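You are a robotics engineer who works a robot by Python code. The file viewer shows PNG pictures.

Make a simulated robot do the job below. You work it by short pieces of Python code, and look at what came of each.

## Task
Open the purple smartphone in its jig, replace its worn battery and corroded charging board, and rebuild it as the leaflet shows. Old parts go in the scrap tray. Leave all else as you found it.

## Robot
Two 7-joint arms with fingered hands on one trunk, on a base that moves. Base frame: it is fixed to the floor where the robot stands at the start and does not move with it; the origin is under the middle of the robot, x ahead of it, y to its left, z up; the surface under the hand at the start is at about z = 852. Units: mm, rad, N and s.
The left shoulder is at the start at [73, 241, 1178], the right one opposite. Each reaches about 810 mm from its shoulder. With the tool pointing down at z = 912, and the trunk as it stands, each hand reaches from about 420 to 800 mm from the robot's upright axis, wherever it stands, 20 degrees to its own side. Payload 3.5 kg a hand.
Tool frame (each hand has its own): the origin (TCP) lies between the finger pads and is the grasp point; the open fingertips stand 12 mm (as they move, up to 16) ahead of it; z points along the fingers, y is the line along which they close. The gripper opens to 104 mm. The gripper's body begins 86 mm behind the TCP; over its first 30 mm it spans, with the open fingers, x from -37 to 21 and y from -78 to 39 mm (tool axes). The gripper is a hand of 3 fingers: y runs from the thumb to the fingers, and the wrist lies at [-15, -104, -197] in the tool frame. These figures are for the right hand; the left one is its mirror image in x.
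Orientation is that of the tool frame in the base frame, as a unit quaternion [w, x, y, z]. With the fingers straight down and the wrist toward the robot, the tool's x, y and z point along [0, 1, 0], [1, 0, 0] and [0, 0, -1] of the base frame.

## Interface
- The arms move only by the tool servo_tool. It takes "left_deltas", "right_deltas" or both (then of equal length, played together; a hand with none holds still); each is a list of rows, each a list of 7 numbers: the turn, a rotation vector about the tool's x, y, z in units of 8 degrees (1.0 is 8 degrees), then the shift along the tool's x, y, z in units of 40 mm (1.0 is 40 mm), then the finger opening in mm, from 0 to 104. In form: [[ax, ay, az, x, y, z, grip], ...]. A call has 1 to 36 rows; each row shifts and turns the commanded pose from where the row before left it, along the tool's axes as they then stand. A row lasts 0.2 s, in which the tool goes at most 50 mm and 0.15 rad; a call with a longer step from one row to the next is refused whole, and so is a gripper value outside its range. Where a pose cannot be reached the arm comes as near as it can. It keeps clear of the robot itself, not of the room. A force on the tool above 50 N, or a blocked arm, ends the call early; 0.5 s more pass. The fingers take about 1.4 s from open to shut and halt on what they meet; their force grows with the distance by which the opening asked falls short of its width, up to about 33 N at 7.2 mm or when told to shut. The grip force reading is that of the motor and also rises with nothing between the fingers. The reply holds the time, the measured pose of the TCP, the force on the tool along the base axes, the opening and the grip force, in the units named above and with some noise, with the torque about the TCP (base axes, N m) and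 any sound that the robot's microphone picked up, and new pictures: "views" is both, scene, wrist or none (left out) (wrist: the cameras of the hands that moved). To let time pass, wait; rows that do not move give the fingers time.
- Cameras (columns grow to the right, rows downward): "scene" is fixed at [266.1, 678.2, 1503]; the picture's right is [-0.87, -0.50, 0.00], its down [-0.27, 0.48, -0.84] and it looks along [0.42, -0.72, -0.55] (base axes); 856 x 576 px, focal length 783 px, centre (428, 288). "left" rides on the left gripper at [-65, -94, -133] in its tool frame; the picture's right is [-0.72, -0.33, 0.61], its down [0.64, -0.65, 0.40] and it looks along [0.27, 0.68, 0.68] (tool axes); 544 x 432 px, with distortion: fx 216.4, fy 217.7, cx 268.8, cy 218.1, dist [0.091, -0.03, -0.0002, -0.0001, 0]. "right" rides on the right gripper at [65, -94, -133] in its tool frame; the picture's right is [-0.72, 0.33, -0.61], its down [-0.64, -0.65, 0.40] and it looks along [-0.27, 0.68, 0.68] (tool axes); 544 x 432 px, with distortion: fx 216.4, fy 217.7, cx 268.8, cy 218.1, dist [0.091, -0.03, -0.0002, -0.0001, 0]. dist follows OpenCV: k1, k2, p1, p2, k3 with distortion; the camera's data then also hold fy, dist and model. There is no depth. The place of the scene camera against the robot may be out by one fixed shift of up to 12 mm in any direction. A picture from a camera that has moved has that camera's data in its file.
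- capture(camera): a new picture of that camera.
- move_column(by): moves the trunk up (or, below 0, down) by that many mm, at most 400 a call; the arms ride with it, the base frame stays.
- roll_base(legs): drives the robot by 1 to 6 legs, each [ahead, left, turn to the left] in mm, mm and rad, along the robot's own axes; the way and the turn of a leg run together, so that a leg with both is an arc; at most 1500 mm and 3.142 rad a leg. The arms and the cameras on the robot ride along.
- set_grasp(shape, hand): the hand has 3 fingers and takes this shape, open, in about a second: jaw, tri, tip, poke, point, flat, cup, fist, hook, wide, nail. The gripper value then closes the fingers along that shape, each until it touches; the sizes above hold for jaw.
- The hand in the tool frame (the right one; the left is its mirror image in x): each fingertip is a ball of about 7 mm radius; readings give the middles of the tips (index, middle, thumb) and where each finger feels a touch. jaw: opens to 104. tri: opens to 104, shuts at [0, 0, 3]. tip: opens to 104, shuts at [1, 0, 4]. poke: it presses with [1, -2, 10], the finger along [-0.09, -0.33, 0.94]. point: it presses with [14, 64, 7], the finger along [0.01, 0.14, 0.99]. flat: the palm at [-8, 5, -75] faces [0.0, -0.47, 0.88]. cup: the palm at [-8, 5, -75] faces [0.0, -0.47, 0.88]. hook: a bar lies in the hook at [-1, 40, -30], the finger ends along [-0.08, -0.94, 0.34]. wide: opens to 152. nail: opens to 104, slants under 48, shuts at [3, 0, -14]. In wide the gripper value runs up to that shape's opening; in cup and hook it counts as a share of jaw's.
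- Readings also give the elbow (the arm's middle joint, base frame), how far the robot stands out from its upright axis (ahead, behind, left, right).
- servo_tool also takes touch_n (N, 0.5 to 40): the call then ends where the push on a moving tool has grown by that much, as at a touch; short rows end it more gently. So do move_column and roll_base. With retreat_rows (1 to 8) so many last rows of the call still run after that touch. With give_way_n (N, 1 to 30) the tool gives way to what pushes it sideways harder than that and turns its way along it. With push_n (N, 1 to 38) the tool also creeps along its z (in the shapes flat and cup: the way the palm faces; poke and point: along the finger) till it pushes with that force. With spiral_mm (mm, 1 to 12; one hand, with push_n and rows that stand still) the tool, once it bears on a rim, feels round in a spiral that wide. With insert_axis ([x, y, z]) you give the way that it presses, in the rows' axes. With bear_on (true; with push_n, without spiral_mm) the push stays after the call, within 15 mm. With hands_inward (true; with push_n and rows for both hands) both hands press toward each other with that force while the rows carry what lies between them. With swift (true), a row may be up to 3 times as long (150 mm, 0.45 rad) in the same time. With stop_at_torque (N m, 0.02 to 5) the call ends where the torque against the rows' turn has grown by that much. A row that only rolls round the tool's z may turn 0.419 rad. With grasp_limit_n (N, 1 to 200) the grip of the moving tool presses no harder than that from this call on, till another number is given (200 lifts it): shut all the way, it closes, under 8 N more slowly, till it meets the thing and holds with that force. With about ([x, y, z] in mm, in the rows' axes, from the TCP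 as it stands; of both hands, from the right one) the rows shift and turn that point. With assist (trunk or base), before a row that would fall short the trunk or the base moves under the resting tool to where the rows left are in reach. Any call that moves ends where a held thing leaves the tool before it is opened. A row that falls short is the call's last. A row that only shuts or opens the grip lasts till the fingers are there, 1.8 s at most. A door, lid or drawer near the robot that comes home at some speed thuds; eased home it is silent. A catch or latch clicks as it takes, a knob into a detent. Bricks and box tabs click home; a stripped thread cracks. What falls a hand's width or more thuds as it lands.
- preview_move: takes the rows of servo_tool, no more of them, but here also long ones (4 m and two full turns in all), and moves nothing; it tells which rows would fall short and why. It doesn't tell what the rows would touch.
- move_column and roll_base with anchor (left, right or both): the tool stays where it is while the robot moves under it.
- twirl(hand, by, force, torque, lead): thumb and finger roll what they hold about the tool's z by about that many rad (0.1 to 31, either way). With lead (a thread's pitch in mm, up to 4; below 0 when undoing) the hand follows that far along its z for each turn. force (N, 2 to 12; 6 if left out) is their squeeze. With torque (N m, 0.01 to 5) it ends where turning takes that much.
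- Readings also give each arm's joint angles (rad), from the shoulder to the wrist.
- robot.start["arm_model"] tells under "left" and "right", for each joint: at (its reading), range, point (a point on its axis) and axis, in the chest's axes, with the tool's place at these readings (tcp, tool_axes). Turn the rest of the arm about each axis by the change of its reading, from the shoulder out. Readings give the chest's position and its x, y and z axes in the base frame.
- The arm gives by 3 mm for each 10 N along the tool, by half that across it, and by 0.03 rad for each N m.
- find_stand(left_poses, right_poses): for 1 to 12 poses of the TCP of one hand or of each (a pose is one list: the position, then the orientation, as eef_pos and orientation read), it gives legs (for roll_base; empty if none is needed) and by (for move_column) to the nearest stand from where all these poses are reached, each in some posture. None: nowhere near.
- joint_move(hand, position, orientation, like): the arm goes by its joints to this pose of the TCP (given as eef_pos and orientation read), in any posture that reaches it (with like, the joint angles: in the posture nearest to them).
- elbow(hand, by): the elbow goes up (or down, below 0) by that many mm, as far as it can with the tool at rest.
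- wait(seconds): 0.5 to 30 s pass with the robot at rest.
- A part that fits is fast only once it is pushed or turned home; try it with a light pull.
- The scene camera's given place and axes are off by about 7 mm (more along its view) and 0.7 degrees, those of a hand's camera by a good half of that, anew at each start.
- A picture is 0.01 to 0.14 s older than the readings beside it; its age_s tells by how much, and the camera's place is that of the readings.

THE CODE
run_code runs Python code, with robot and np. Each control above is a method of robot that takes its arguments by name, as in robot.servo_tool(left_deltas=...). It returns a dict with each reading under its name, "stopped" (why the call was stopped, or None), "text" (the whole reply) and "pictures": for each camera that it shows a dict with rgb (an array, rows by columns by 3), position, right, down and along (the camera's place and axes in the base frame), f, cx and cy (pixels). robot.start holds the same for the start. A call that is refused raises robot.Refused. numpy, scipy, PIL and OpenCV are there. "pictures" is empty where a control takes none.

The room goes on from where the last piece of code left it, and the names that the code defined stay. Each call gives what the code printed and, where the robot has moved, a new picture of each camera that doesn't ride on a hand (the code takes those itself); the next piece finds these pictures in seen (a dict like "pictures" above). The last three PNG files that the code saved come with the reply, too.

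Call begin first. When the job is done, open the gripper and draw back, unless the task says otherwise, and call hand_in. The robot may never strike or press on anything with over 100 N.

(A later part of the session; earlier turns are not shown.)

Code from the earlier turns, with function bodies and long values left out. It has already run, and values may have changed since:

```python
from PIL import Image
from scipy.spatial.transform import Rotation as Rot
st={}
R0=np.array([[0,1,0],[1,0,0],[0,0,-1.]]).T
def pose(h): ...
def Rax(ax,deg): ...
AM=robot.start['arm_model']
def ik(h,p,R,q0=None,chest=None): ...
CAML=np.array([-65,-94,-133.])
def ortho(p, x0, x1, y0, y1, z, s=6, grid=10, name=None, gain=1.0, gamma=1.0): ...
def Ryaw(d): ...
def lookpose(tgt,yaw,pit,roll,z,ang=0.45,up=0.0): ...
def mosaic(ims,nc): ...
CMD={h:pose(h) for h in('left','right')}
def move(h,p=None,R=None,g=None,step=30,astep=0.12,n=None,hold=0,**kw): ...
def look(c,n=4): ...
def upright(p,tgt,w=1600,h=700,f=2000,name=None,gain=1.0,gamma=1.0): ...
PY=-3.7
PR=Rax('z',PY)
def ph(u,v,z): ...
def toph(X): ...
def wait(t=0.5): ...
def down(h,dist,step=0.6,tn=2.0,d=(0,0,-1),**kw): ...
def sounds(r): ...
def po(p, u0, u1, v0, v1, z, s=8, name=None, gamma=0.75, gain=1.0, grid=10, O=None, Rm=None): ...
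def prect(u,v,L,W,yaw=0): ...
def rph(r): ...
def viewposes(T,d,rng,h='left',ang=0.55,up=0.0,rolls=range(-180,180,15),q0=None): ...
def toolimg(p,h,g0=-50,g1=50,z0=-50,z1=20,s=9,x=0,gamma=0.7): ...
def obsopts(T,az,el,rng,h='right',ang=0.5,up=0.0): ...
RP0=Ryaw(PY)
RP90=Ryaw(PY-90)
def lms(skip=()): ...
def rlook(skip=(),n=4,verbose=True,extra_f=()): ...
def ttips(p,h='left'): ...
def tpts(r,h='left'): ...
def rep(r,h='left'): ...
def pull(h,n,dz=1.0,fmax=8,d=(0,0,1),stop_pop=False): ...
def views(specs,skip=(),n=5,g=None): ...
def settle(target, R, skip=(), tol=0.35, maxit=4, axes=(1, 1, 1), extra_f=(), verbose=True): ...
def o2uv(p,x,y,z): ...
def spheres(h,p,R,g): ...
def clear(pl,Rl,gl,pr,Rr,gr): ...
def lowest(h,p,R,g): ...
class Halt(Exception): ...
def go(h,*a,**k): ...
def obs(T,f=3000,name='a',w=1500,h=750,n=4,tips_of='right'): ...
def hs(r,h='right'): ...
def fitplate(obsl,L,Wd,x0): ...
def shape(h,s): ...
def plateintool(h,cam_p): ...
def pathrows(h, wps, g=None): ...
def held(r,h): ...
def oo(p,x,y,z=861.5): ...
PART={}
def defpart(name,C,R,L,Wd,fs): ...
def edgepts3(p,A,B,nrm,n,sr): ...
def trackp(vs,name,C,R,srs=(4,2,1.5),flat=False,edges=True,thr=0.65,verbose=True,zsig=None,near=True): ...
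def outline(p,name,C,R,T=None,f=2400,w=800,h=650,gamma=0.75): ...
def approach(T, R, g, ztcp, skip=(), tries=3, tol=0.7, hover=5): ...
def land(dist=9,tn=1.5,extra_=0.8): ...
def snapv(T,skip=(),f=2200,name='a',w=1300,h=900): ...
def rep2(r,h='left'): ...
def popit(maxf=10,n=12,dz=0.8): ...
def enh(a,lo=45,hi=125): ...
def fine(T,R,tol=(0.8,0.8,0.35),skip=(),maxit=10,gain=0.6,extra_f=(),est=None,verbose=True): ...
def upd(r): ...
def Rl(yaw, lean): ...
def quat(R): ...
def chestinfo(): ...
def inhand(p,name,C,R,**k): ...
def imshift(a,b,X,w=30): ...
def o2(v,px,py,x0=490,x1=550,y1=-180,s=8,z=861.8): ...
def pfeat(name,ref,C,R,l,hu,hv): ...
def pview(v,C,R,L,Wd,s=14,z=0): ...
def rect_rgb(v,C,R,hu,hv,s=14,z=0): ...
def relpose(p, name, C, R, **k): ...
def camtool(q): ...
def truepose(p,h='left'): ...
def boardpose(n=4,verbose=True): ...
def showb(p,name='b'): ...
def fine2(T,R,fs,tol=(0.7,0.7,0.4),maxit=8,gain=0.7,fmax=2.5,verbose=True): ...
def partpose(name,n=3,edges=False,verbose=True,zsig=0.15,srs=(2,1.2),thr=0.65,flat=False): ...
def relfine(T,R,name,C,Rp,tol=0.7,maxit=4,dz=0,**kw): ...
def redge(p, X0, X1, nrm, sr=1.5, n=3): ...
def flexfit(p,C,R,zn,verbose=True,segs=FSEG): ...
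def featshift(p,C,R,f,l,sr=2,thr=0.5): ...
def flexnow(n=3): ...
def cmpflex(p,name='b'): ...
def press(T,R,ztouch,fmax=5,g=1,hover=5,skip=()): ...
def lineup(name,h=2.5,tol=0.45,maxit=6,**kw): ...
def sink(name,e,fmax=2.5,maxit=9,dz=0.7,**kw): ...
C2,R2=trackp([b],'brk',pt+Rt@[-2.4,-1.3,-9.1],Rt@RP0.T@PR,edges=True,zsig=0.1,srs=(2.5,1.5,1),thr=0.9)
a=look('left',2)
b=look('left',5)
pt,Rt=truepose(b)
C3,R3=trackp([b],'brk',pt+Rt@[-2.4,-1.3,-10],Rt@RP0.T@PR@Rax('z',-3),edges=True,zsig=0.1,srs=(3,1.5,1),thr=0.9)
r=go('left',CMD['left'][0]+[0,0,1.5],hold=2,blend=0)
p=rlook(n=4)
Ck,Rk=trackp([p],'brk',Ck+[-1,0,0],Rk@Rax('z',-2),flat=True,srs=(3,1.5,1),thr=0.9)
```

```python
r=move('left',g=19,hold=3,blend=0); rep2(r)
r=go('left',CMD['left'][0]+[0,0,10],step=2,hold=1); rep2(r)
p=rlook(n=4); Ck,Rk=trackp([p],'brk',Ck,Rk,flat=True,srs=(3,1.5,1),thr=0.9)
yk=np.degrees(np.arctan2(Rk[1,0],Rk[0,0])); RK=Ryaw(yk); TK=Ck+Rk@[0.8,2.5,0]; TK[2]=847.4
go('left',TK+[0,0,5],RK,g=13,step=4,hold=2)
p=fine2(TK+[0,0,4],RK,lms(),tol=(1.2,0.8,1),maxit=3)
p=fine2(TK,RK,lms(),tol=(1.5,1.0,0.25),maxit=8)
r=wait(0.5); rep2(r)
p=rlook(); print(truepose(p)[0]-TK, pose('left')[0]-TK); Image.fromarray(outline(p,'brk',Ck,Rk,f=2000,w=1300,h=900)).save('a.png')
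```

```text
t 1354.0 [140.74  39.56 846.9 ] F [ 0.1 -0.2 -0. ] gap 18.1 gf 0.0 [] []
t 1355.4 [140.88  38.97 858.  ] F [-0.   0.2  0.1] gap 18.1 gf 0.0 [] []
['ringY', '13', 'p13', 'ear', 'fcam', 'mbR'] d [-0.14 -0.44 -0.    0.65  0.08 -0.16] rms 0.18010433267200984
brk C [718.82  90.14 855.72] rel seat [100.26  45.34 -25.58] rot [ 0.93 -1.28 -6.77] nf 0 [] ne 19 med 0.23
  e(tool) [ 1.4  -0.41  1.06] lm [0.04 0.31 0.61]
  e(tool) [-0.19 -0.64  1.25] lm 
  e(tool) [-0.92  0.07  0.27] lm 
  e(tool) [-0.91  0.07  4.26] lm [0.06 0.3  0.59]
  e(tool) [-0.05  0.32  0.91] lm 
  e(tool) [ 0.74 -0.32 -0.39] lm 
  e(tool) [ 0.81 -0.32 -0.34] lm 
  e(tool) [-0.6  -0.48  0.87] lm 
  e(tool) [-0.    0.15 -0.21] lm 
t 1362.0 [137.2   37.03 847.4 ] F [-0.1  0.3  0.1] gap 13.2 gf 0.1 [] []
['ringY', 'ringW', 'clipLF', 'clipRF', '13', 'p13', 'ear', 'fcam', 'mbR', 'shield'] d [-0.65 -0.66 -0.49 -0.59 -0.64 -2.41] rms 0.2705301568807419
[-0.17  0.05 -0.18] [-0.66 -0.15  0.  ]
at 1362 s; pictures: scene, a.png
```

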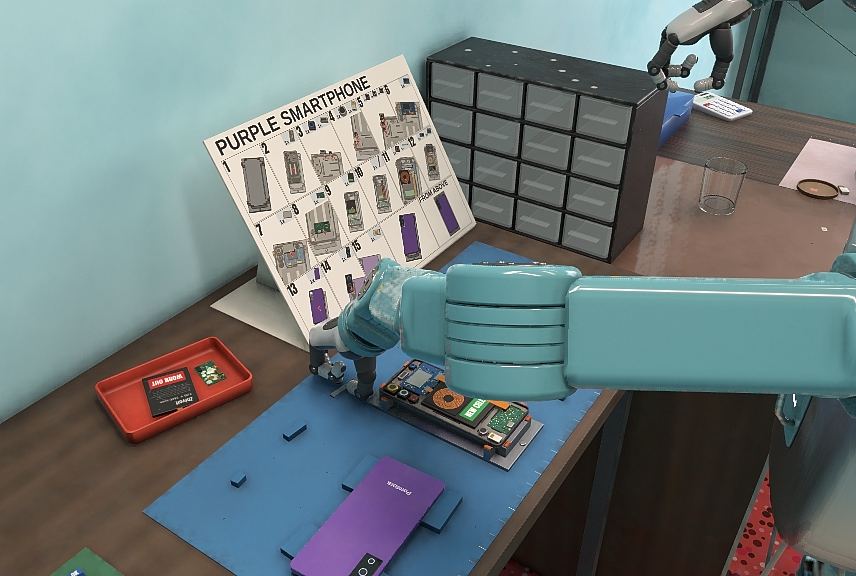

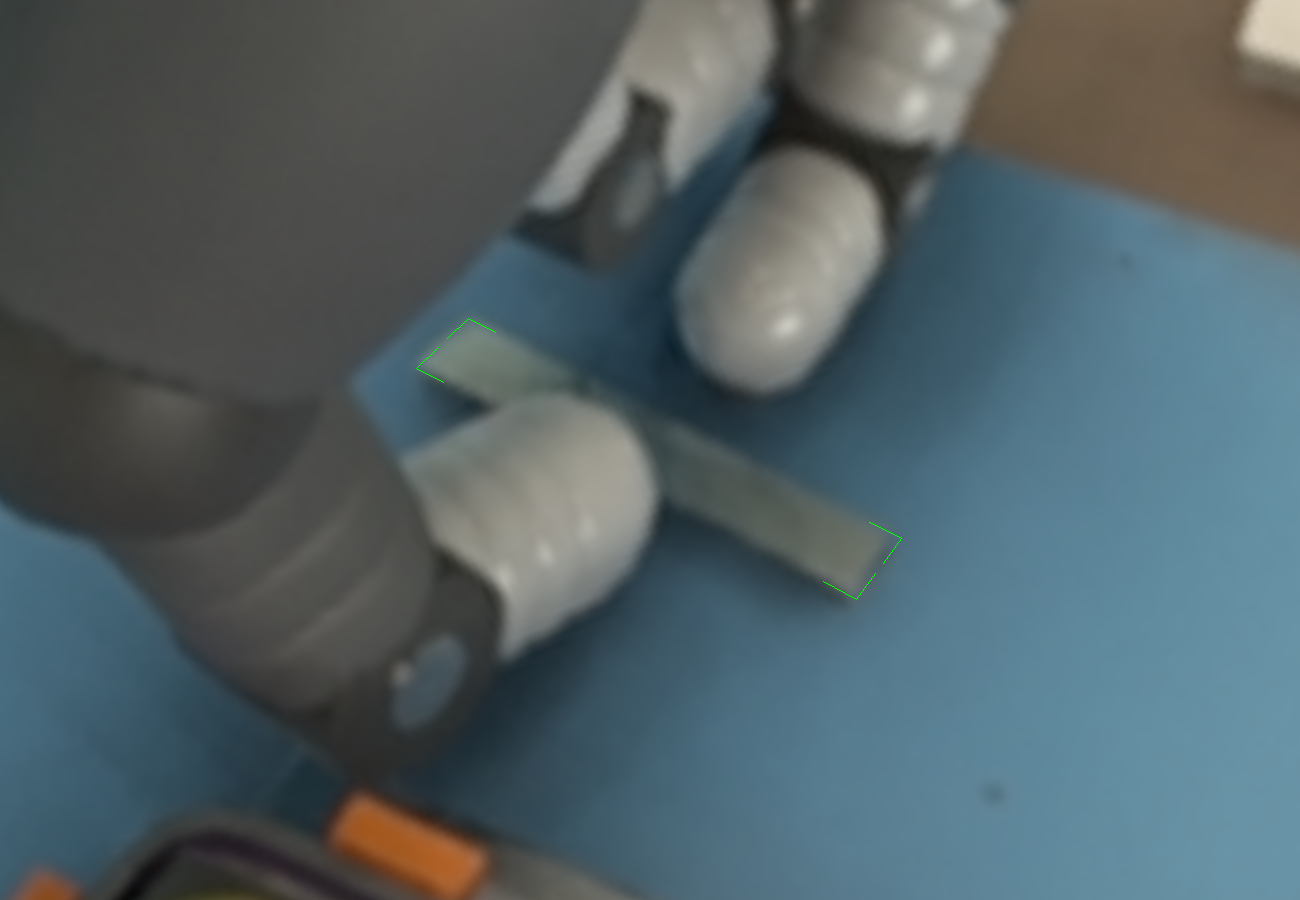

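```python
r=move('left',g=0,hold=7,blend=0,grasp_limit_n=4); rep2(r)
if held(r,'left'):
    r=move('left',CMD['left'][0]+[0,0,4],step=1,hold=1,blend=0); rep2(r)
    a=look('left',2); r=wait(1.5); rep2(r)
b=look('left',5)
pt,Rt=truepose(b)
C2,R2=trackp([b],'brk',pt+Rt@[-2.4,-1.3,-8.5],Rt@RP0.T@PR,edges=True,zsig=0.1,srs=(2.5,1.5,1),thr=0.9); print(Rt.T@(C2-pt))
Image.fromarray(outline(b,'brk',C2,R2,f=2000,w=1300,h=900)).save('a.png')
```

```text
STOPPED: stopped in row 4 (left hand): the held thing left the tool; the commanded pose is now the measured one
t 1363.8 [137.2   37.03 847.4 ] F [-0.1 -0.2  0.2] gap 0.0 gf 3.8 [] []
brk C [717.61  91.98 854.8 ] rel seat [ 98.93  47.1  -26.5 ] rot [-4.07  0.59 -9.19] nf 0 [] ne 12 med 0.2
[-1.08 -1.6  -8.5 ]
at 1364 s; pictures: scene, a.png
```

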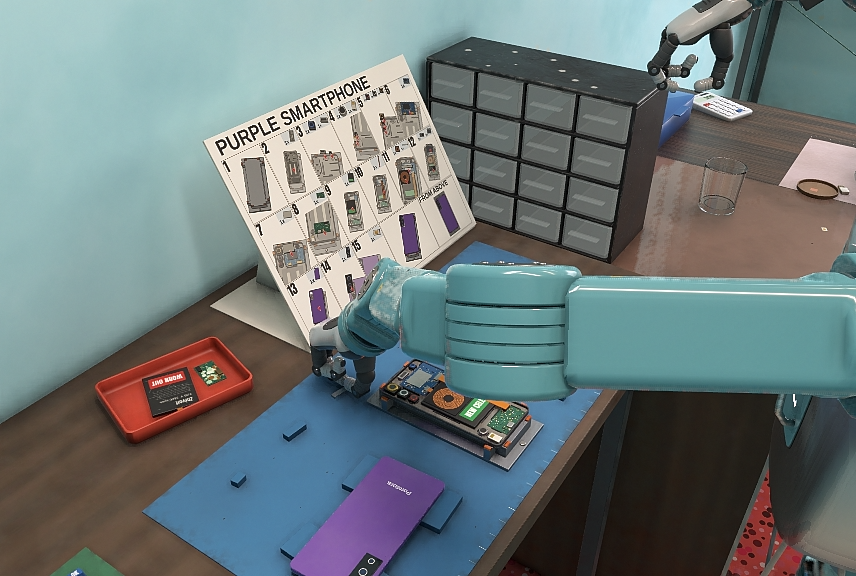

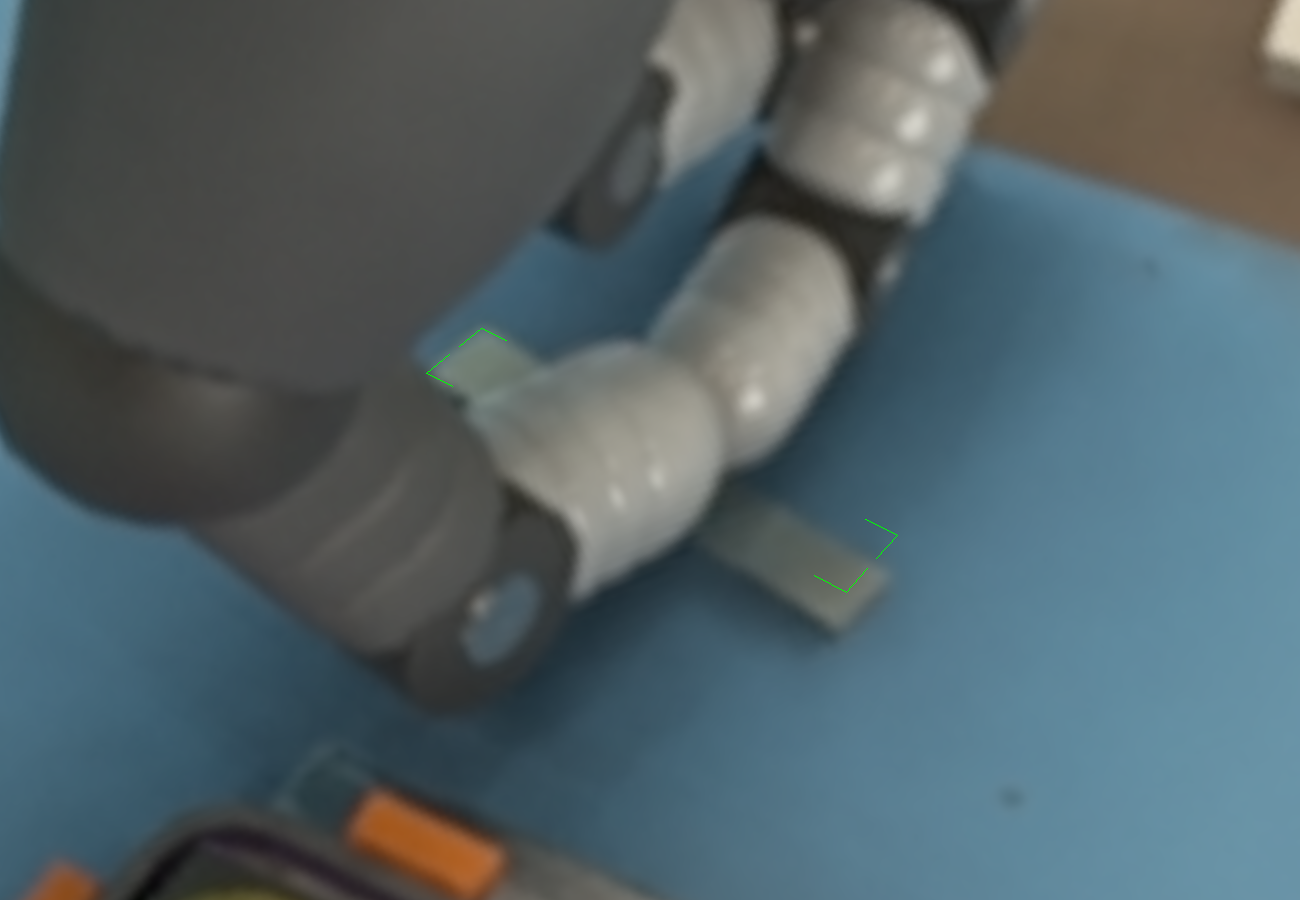

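```python
go('left',CMD['left'][0]+[0,0,15],step=4,hold=1)
go('left',CMD['left'][0]+[0,0,25],g=30,step=10,hold=1)
T=np.array([717,90,855.7])
vs=views([(T,-10,0,0,900,0.45,0),(T,-55,0,0,900,0.45,0)],g=30)
print(['d' in v for v in vs])
ims=[ortho(v,680,760,50,130,855.7,s=8,gamma=0.75) for v in vs]
Image.fromarray(mosaic(ims,2)).save('a.png')
Image.fromarray(vs[0]['rgb'].astype(np.uint8)).save('b.png')
```

```text
unreach [781.34 135.99 900.  ]
[True]
at 1368 s; pictures: scene, a.png, b.png
```

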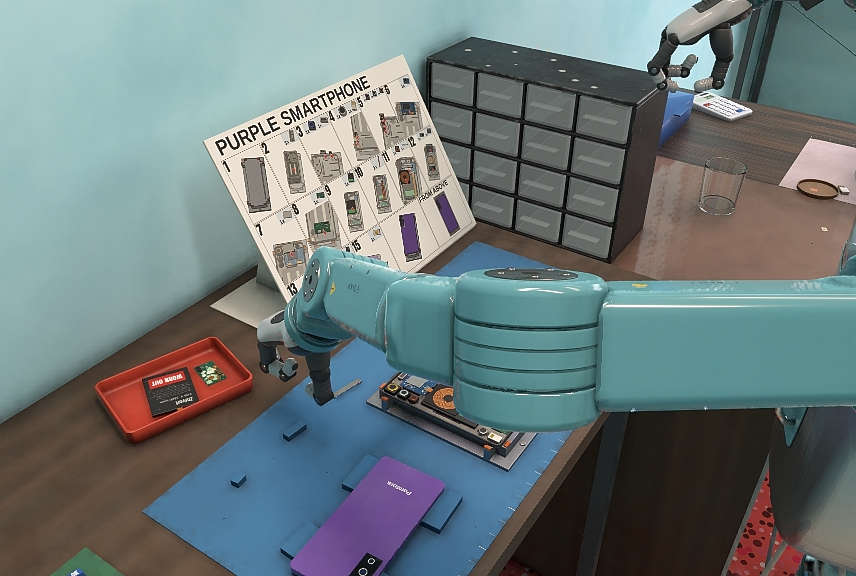

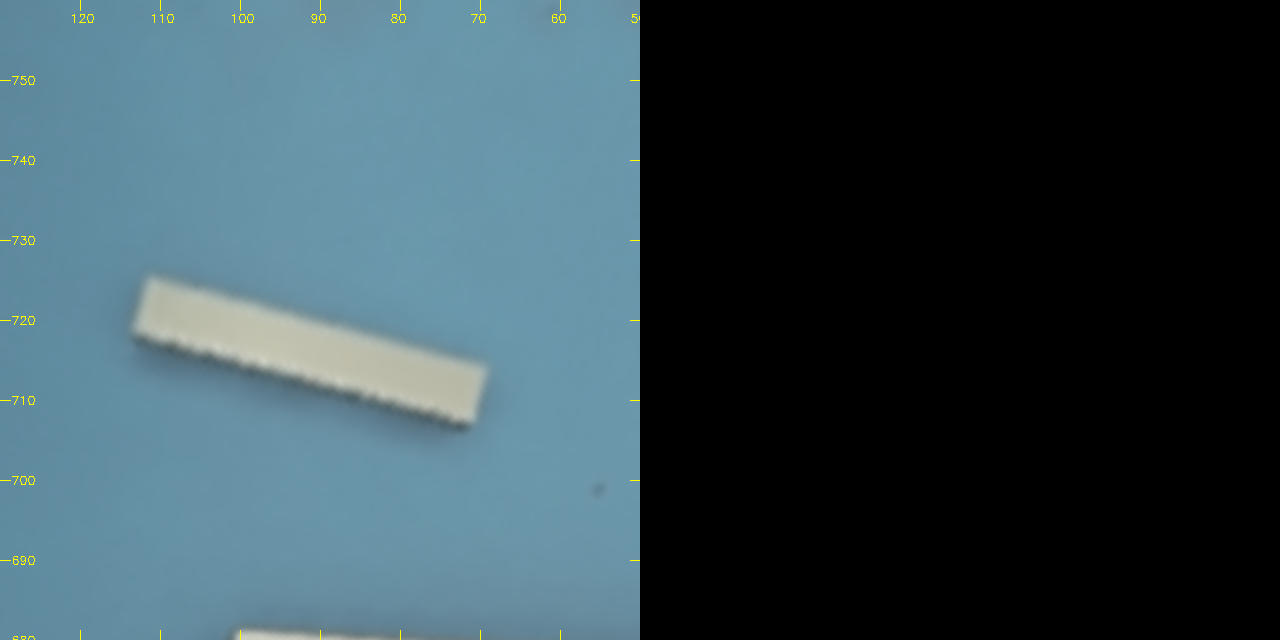

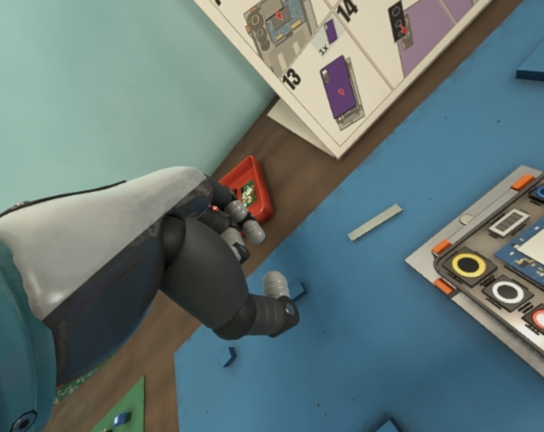

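```python
Ck,Rk=trackp(vs,'brk',[716.3,91.2,855.7],Rax('z',-15),srs=(1.5,1.2),flat=True,thr=2)
S=PART['brk']['C']
vs2=views([(S,-10,0,0,915,0.45,0),(S,-70,0,0,915,0.45,0),(S,40,0,0,915,0.45,0)],g=30)
ims=[po(v,10,70,-45,35,880,s=8) for v in vs2]
Image.fromarray(mosaic(ims,3)).save('a.png')
ims=[upright(v,S,w=900,h=600,f=2000,gamma=0.75)['rgb'] for v in vs2]
Image.fromarray(mosaic(ims,2)).save('b.png')
```

```text
brk C [716.21  91.21 855.7 ] rel seat [ 97.58  46.23 -25.6 ] rot [  0.     0.   -11.34] nf 0 [] ne 26 med 0.08
at 1378 s; pictures: scene, a.png, b.png
```

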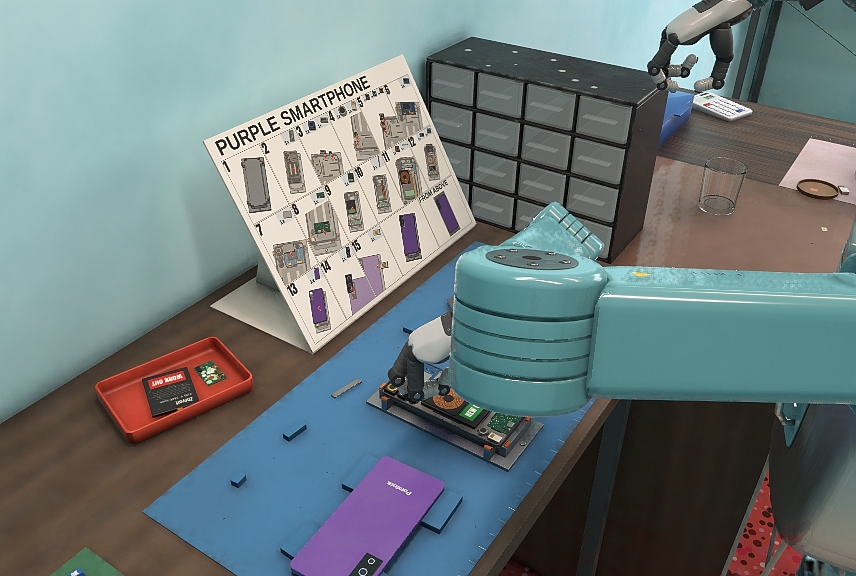

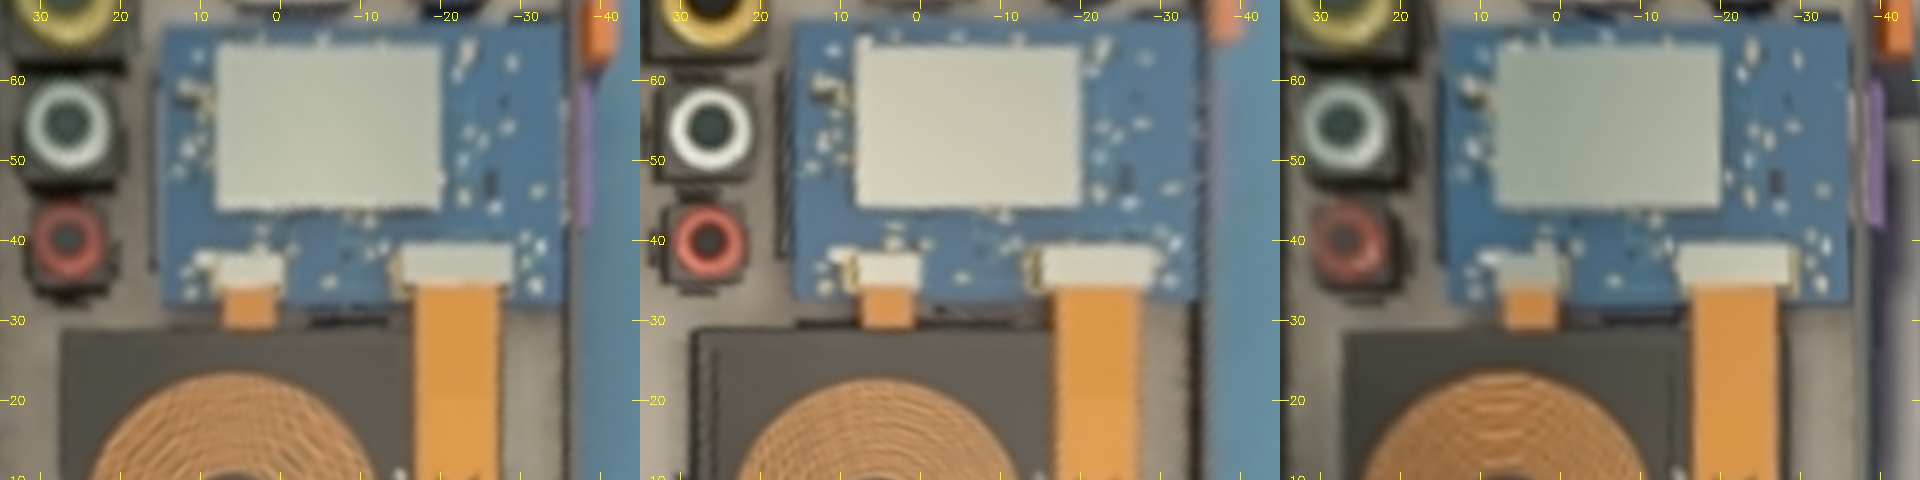

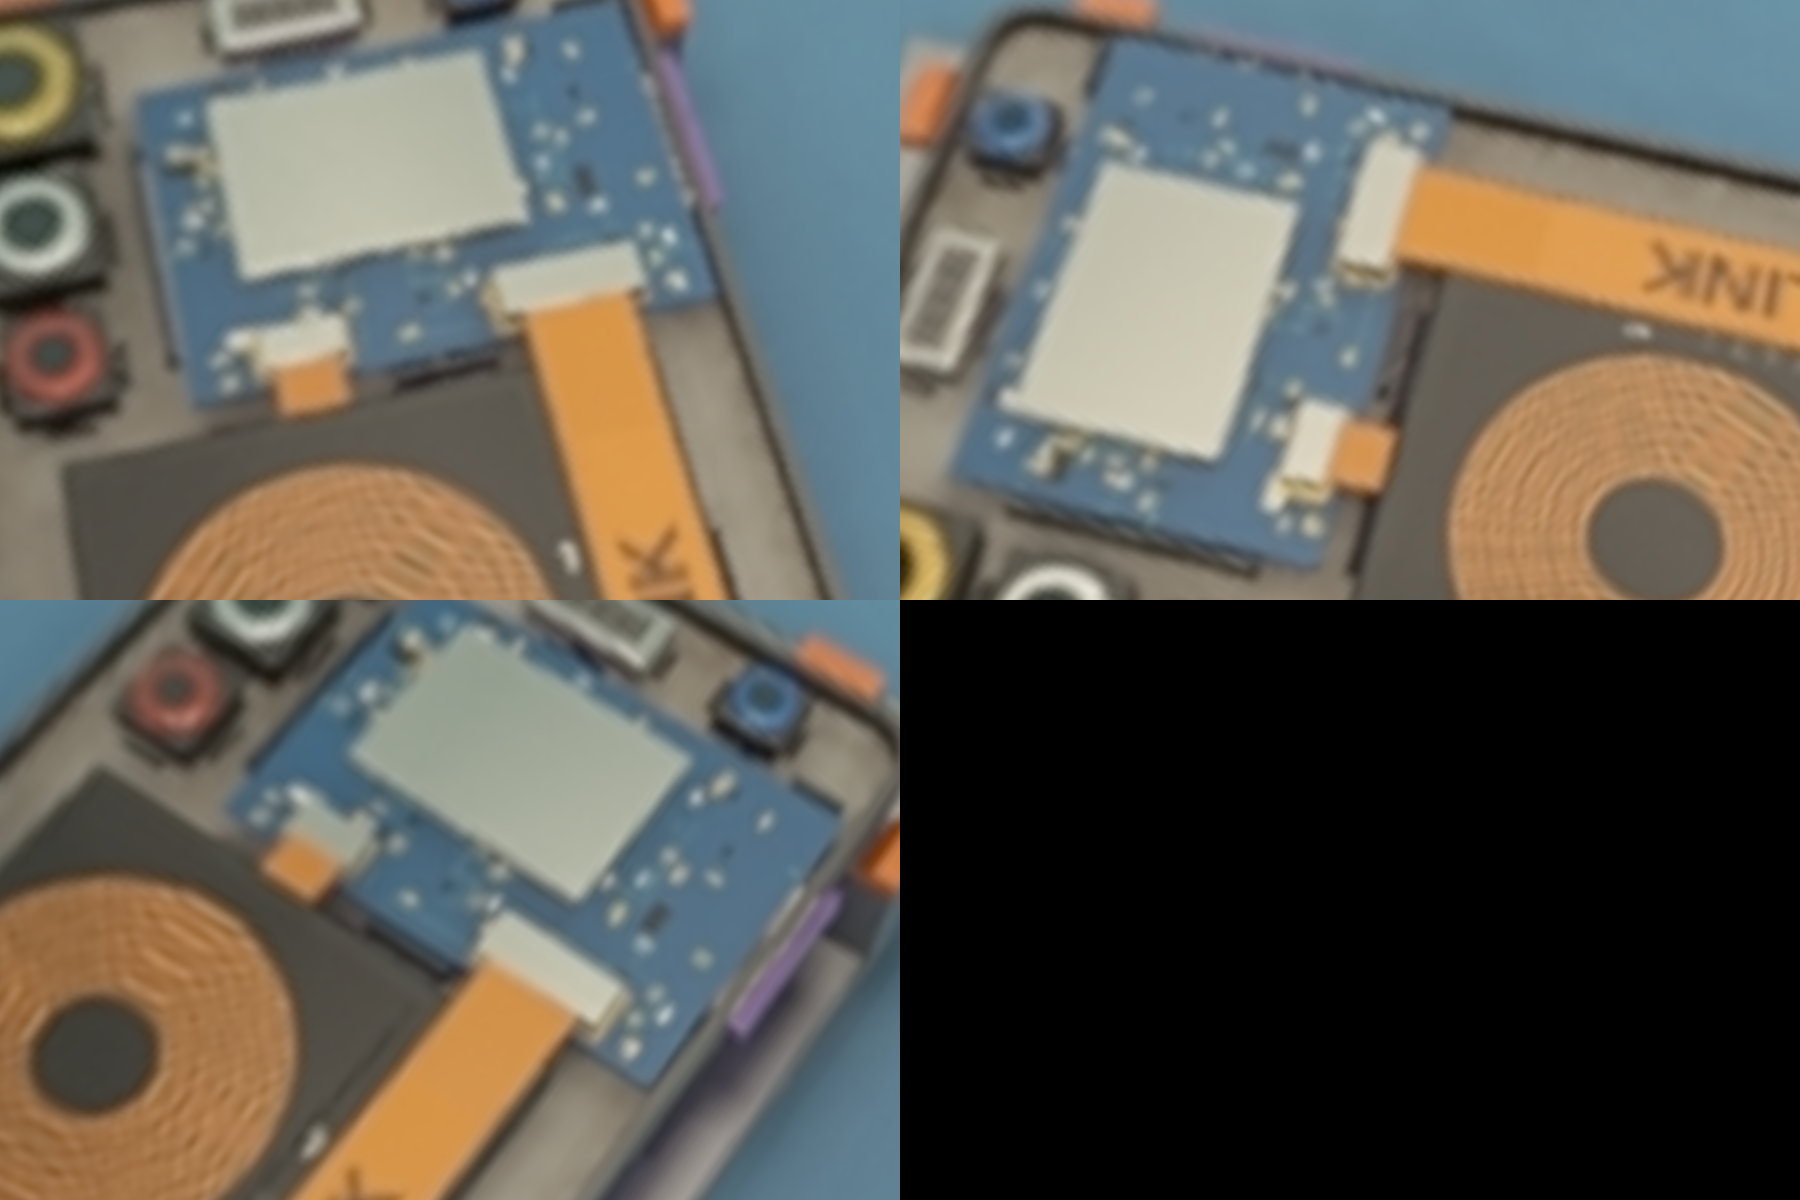

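```python
for yaw in (-105,75):
    for z in (846,880):
        q,e=ik('left',np.array([716,91,z]),Ryaw(yaw)); print(yaw,z,np.round(q,2),e)
q,e=ik('left',S+[0,0,-8],Ryaw(PY-90)); print(np.round(q,2),e)
print(np.degrees(Rot.from_matrix(RP90@R0.T).as_rotvec()))
# red lens height
def hit(p,uvw,z):
    X=ph(*uvw); o=p['position']; return toph(o+(X-o)*(z-o[2])/(X[2]-o[2]))
for z in (879,880,881,882):
    print(z,[hit(v,(u,w,880),z)[:2].round(1) for v,(u,w) in zip(vs2,[(39.9,26.5),(39.9,26.5),(40,26.9)])])
```

```text
-105 846 [ 1.55  0.15 -2.34  0.2  -0.19  1.44  1.17] 24.85254718295049
-105 880 [ 1.61  0.15 -2.39  0.2  -0.15  1.5   1.19] 19.440747408419487
75 846 [ 1.58  0.14 -1.89  0.88  1.12 -1.57  2.15] 0.019972047438459206
75 880 [ 1.65  0.17 -1.87  0.96  1.15 -1.62  2.15] 0.017052442011901522
[ 1.34  0.67 -1.33  1.35  1.86 -1.18 -1.12] 0.05998522636548042
[ -0.   -0.  -93.7]
879 [array([40.4, 26.6]), array([40.1, 26.2]), array([40.4, 27.4])]
880 [array([39.9, 26.5]), array([39.9, 26.5]), array([40. , 26.9])]
881 [array([39.4, 26.4]), array([39.7, 26.8]), array([39.6, 26.4])]
882 [array([38.8, 26.3]), array([39.6, 27.1]), array([39.1, 25.8])]
at 1378 s; pictures: none, as the robot has not moved
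```

```python
q90=ik('left',S+[0,0,-8],Ryaw(PY-90))[0]
print(np.round(AM['left']['range'],2).T, np.round(st['left_joint angles'],2))
q=q90
for t in np.linspace(0,1,5):
    q,e=ik('left',(S+[0,0,-8])*(1-t)+t*np.array([716,91,846]),Ryaw((PY-90)*(1-t)-105*t),q0=q); print(t,np.round(q,2),round(e,2))
q=ik('left',np.array([716,91,846]),Ryaw(75))[0]
for t in np.linspace(1,0,5):
    q,e=ik('left',(S+[0,0,-8])*(1-t)+t*np.array([716,91,846]),Ryaw((PY+90)*(1-t)+75*t),q0=q); print(t,np.round(q,2),round(e,2))
print(robot.find_stand(left_poses=[[716,91,846]+list(np.roll(Rot.from_matrix(Ryaw(-105)).as_quat(),1))])['text'][:400])
```

```text
[[-1.15 -0.4  -2.57  0.03 -2.86 -2.01 -3.  ]
 [ 2.97  2.57  2.57  2.51  2.86  2.01  3.  ]] [ 1.87  0.71 -2.    2.13  0.95 -1.59  2.19]
0.0 [ 1.34  0.67 -1.33  1.35  1.86 -1.18 -1.12] 0.0
0.25 [ 1.36  0.58 -1.32  1.13  1.9  -1.26 -1.29] 0.0
0.5 [ 1.38  0.47 -1.31  0.86  1.92 -1.36 -1.47] 0.01
0.75 [ 1.45  0.2  -1.3   0.26  1.93 -1.51 -1.81] 0.12
1.0 [ 1.46  0.18 -1.3   0.2   1.91 -1.51 -1.9 ] 24.86
1.0 [ 1.58  0.14 -1.89  0.88  1.12 -1.57  2.15] 0.0
0.75 [ 1.6   0.18 -1.88  1.04  1.14 -1.65  2.29] 0.0
0.5 [ 1.62  0.21 -1.86  1.17  1.17 -1.73  2.41] 0.0
0.25 [ 1.63  0.23 -1.84  1.28  1.2  -1.8   2.53] 0.0
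0.0 [ 1.64  0.24 -1.83  1.38  1.25 -1.86  2.66] 0.0
legs: [[150.0, 75.0, 0.0]]
by: 0.0
at 1378 s; pictures: scene
```

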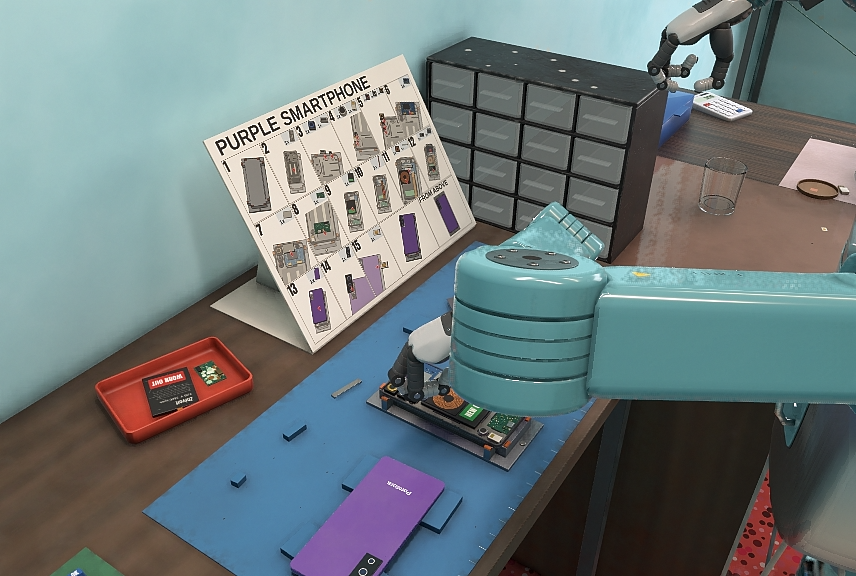

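```python
Rg=Ryaw(75)
go('left',[690,80,905],Ryaw(60),g=50,step=20,hold=1)
r=go('left',[716,91,875],Rg,g=50,step=12,hold=3)
print(r['text'])
p=rlook(); print(truepose(p)[0])
C2,R2=trackp([p],'brk',Ck,Rk,srs=(2,1.2),flat=True,thr=2)
Image.fromarray(p['rgb'].astype(np.uint8)).save('a.png')
Image.fromarray(outline(p,'brk',C2,R2,w=1200,h=900,f=2000)).save('b.png')
```

```text
time_s: 1381.3
left_eef_pos: [715.9, 90.7, 873.2]
left_orientation: [-0.003, 0.132, 0.991, 0.001]
left_ft_force: [-0.1, 0.0, 0.0]
left_mean force: [0.47, -0.26, 0.17]
left_moment: [0.02, -0.03, 0.0]
left_finger_gap: 50.1
left_finger_force: 0.0
left_shape: nail
left_fingertips: [[-1.0, 32.5, -11.4], [8.9, -3.7, -46.4], [-1.1, -33.5, -13.2]]
left_joint angles: [1.648, 0.164, -1.895, 0.941, 1.162, -1.604, 2.145]
left_elbow: [460.1, 159.0, 1149.8]
right_eef_pos: [477.4, -378.8, 1129.4]
right_orientation: [-0.001, 0.499, 0.867, -0.002]
right_ft_force: [-0.2, 0.0, 0.0]
right_mean force: [-0.21, -0.17, 0.63]
right_moment: [0.01, -0.01, 0.03]
right_finger_gap: 20.5
right_finger_force: 0.1
right_shape: nail
right_fingertips: [[2.3, 17.6, -13.8], [-9.1, -3.9, -47.0], [3.2, -17.6, -15.9]]
right_joint angles: [1.864, 1.403, -1.126, 2.3, 1.728, -1.4, 0.435]
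right_elbow: [236.8, -637.8, 1204.9]
left joints allow a turn about the tool's z of: [1.745, -0.349]
trunk travel left (down, up): [-279.0, 475.0]
robot x, y, heading: [90.3, -105.4, -0.001]
stands out: [677.0, 240.0, 338.0, 601.0]
chest position: [142.6, -106.1, 1184.7]
chest axes: [[0.9894, 0.0015, -0.1449], [-0.0015, 1.0, 0.0001], [0.1449, 0.0002, 0.9894]]
['ringW', 'ear'] d [-0.55  0.22 -0.27  0.48  0.75 -0.13] rms 0.05374012357889028
[714.74  90.57 872.75]
brk C [716.06  91.12 855.7 ] rel seat [ 97.44  46.13 -25.6 ] rot [  0.     0.   -11.15] nf 0 [] ne 26 med 0.08
at 1381 s; pictures: scene, a.png, b.png
```

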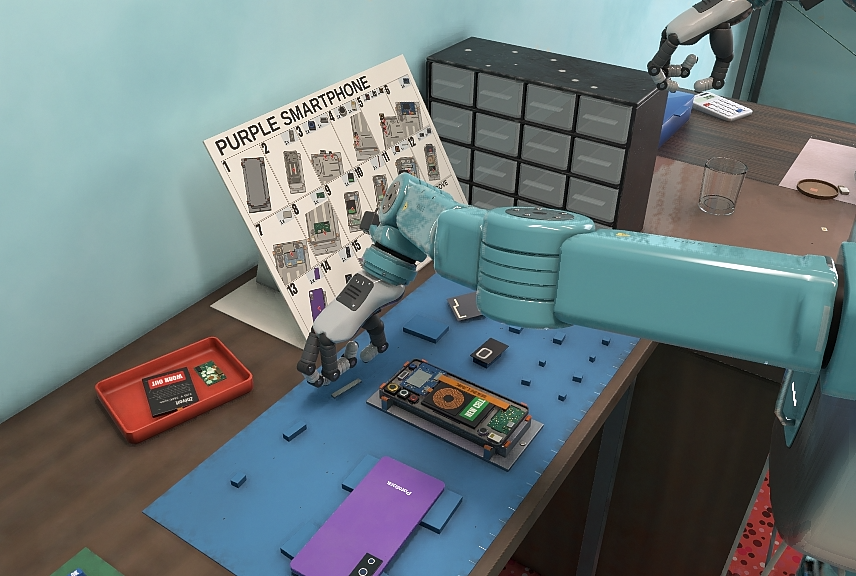

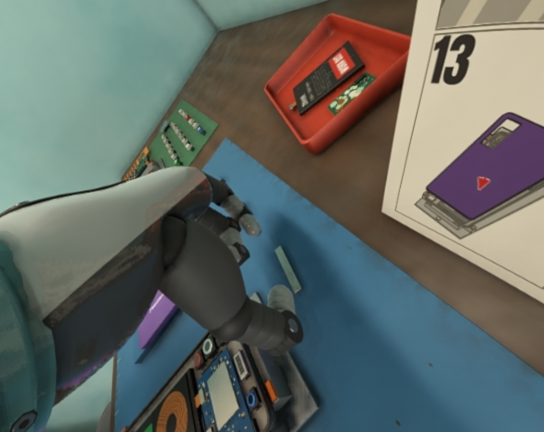

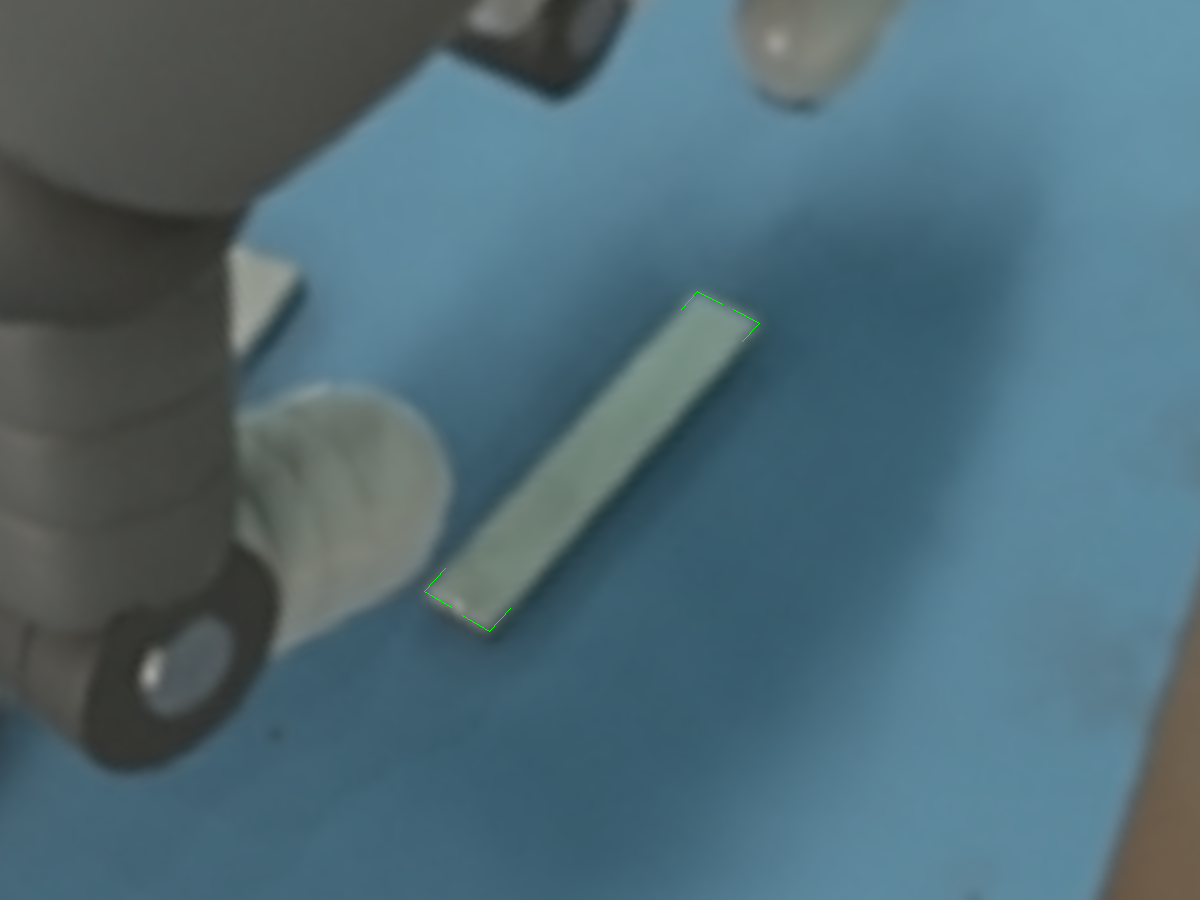

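```python
for spec in [(Ck,0,25,0,885,0.45,0),(Ck,60,22,0,885,0.45,0)]:
    pp,RR=lookpose(*spec[:6]); print(pp, pp+RR@CAML, ik('left',pp,RR)[1])
go('left',[716,91,900],step=12)
vs3=views([(Ck,60,22,0,885,0.45,0),(Ck,10,25,0,885,0.45,0)],g=50,n=8)
ims=[upright(v,Ck,w=1500,h=600,f=4200,gamma=0.6)['rgb'] for v in vs3]
Image.fromarray(mosaic(ims,1)).save('a.png')
```

```text
[710.82 169.06 885.  ] [569.42 104.06 965.81] 0.011113339601515984
[647.03 127.04 885.  ] [634.83 -24.08 973.1 ] 0.006549167855480585
at 1387 s; pictures: scene, a.png
```

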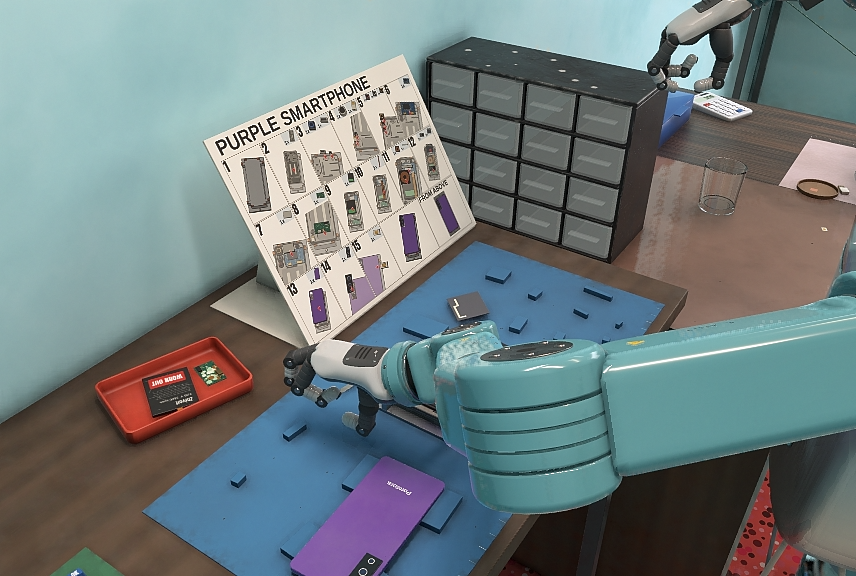

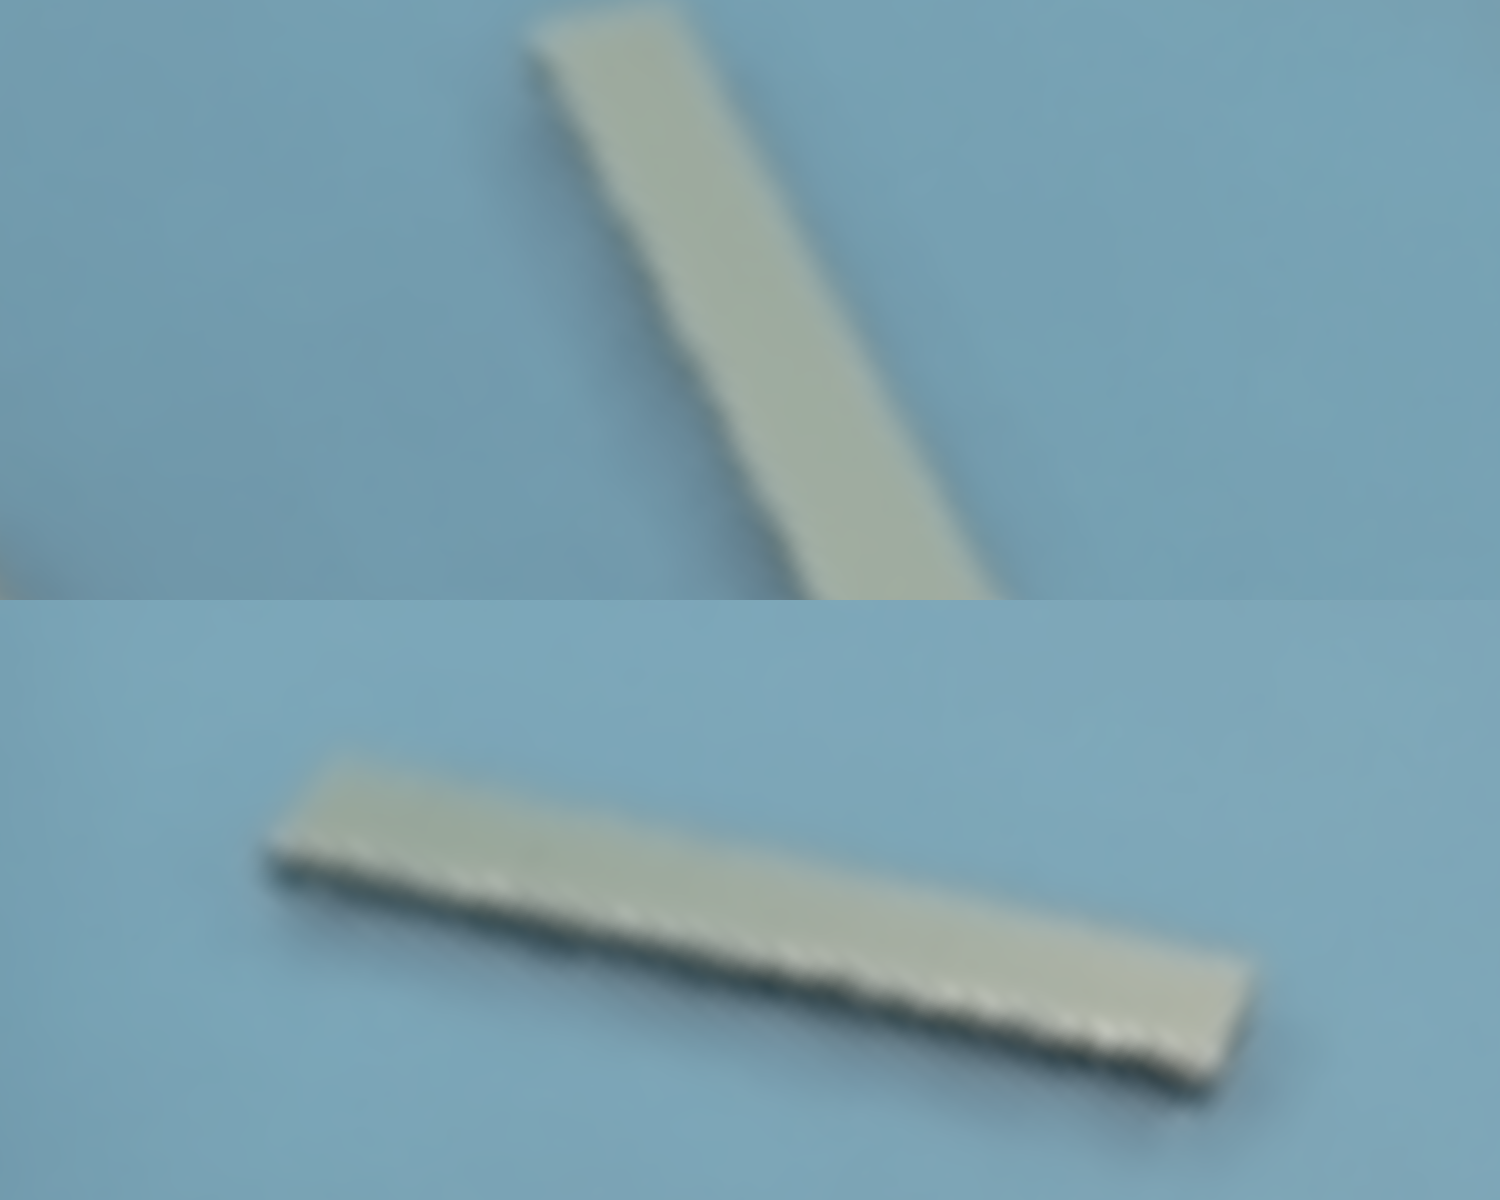

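```python
go('left',CMD['left'][0]+[0,0,25],step=12)
go('left',[716,91,905],Ryaw(40),step=20)
r=go('left',[716,91,875],Rg,g=52,step=12,hold=3)
for g in (52,48,44,40,48):
    r=go('left',g=g,hold=3); print(g,r['left_finger_gap'],r['left_fingertips'])
```

```text
52 52.0 [[0.2, 32.1, -10.7], [8.9, -3.7, -46.4], [-0.3, -34.0, -11.5]]
48 51.7 [[-0.5, 29.9, -12.5], [9.3, -3.2, -53.7], [-0.5, -31.6, -11.3]]
44 43.7 [[-0.7, 28.9, -14.0], [8.5, -3.6, -47.0], [-1.2, -30.1, -15.3]]
40 39.9 [[-1.3, 27.0, -14.6], [8.5, -3.6, -47.0], [-2.7, -27.7, -15.5]]
48 48.7 [[-0.5, 32.4, -13.4], [8.5, -3.6, -47.0], [-1.4, -31.8, -14.0]]
at 1398 s; pictures: scene
```

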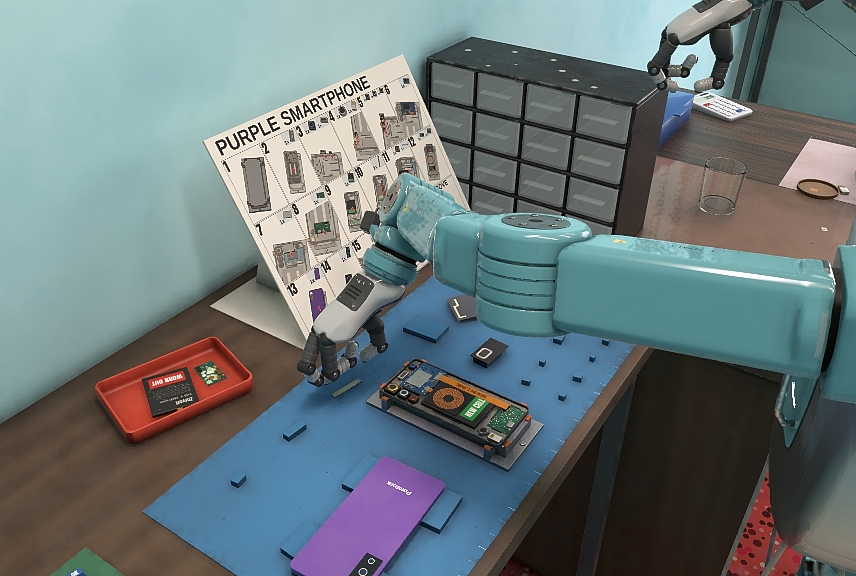

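```python
Ck=np.array([716.15,91.15,855.7]); Rk=Rax('z',-14.95)
Rg=Ryaw(75.05)@Rax('x',0)
T=Ck-Rg@np.array([0.8,-0.8,0]); T[2]=853
go('left',T+[0,0,8],Rg,g=49,step=6,hold=2); go('left',T,step=4,hold=2)
p=relfine(T,Rg,'brk',Ck,Rk,tol=0.6,maxit=5,dz=0.5,srs=(2,1.2),thr=2)
print(st['left_finger_gap'],st['left_fingertips'],np.degrees(Rot.from_matrix(Rg.T@truepose(p)[1]).as_rotvec()))
r=down('left',9,step=0.6,tn=1.0,blend=0); rep2(r)
p=rlook(); print(truepose(p)[0])
C2,R2=trackp([p],'brk',Ck,Rk,srs=(2,1.2),flat=True,thr=2)
Image.fromarray(outline(p,'brk',C2,R2,w=1200,h=900,f=2000)).save('b.png')
```

```text
e [0.76 1.41 1.66] shift [-0.27  0.41]
  e [ 0.54 -0.03  1.98] shift [-0.18 -1.79]
48.5 [[-0.5, 32.4, -13.4], [8.5, -3.6, -47.0], [-1.4, -31.8, -14.0]] [-0.09  0.05 -0.2 ]
STOPPED: stopped in row 15 (left hand): the force on the tool changed by as much as was asked; the commanded pose now lies on the row's line, as far along as the tool got
t 1403.9 [135.7   36.93 846.1 ] F [-0.   0.5  1. ] gap 48.6 gf 0.1 [('thb', [3.1, -27.3, -5.9])] []
['ringY', 'ringW', 'ear'] d [0.15 0.35 0.01 0.6  0.1  0.4 ] rms 0.09582257624285702
[716.86  91.14 846.62]
brk C [716.44  91.31 855.7 ] rel seat [ 97.8   46.35 -25.6 ] rot [  0.    -0.   -11.15] nf 0 [] ne 24 med 0.09
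at 1404 s; pictures: scene, b.png
```

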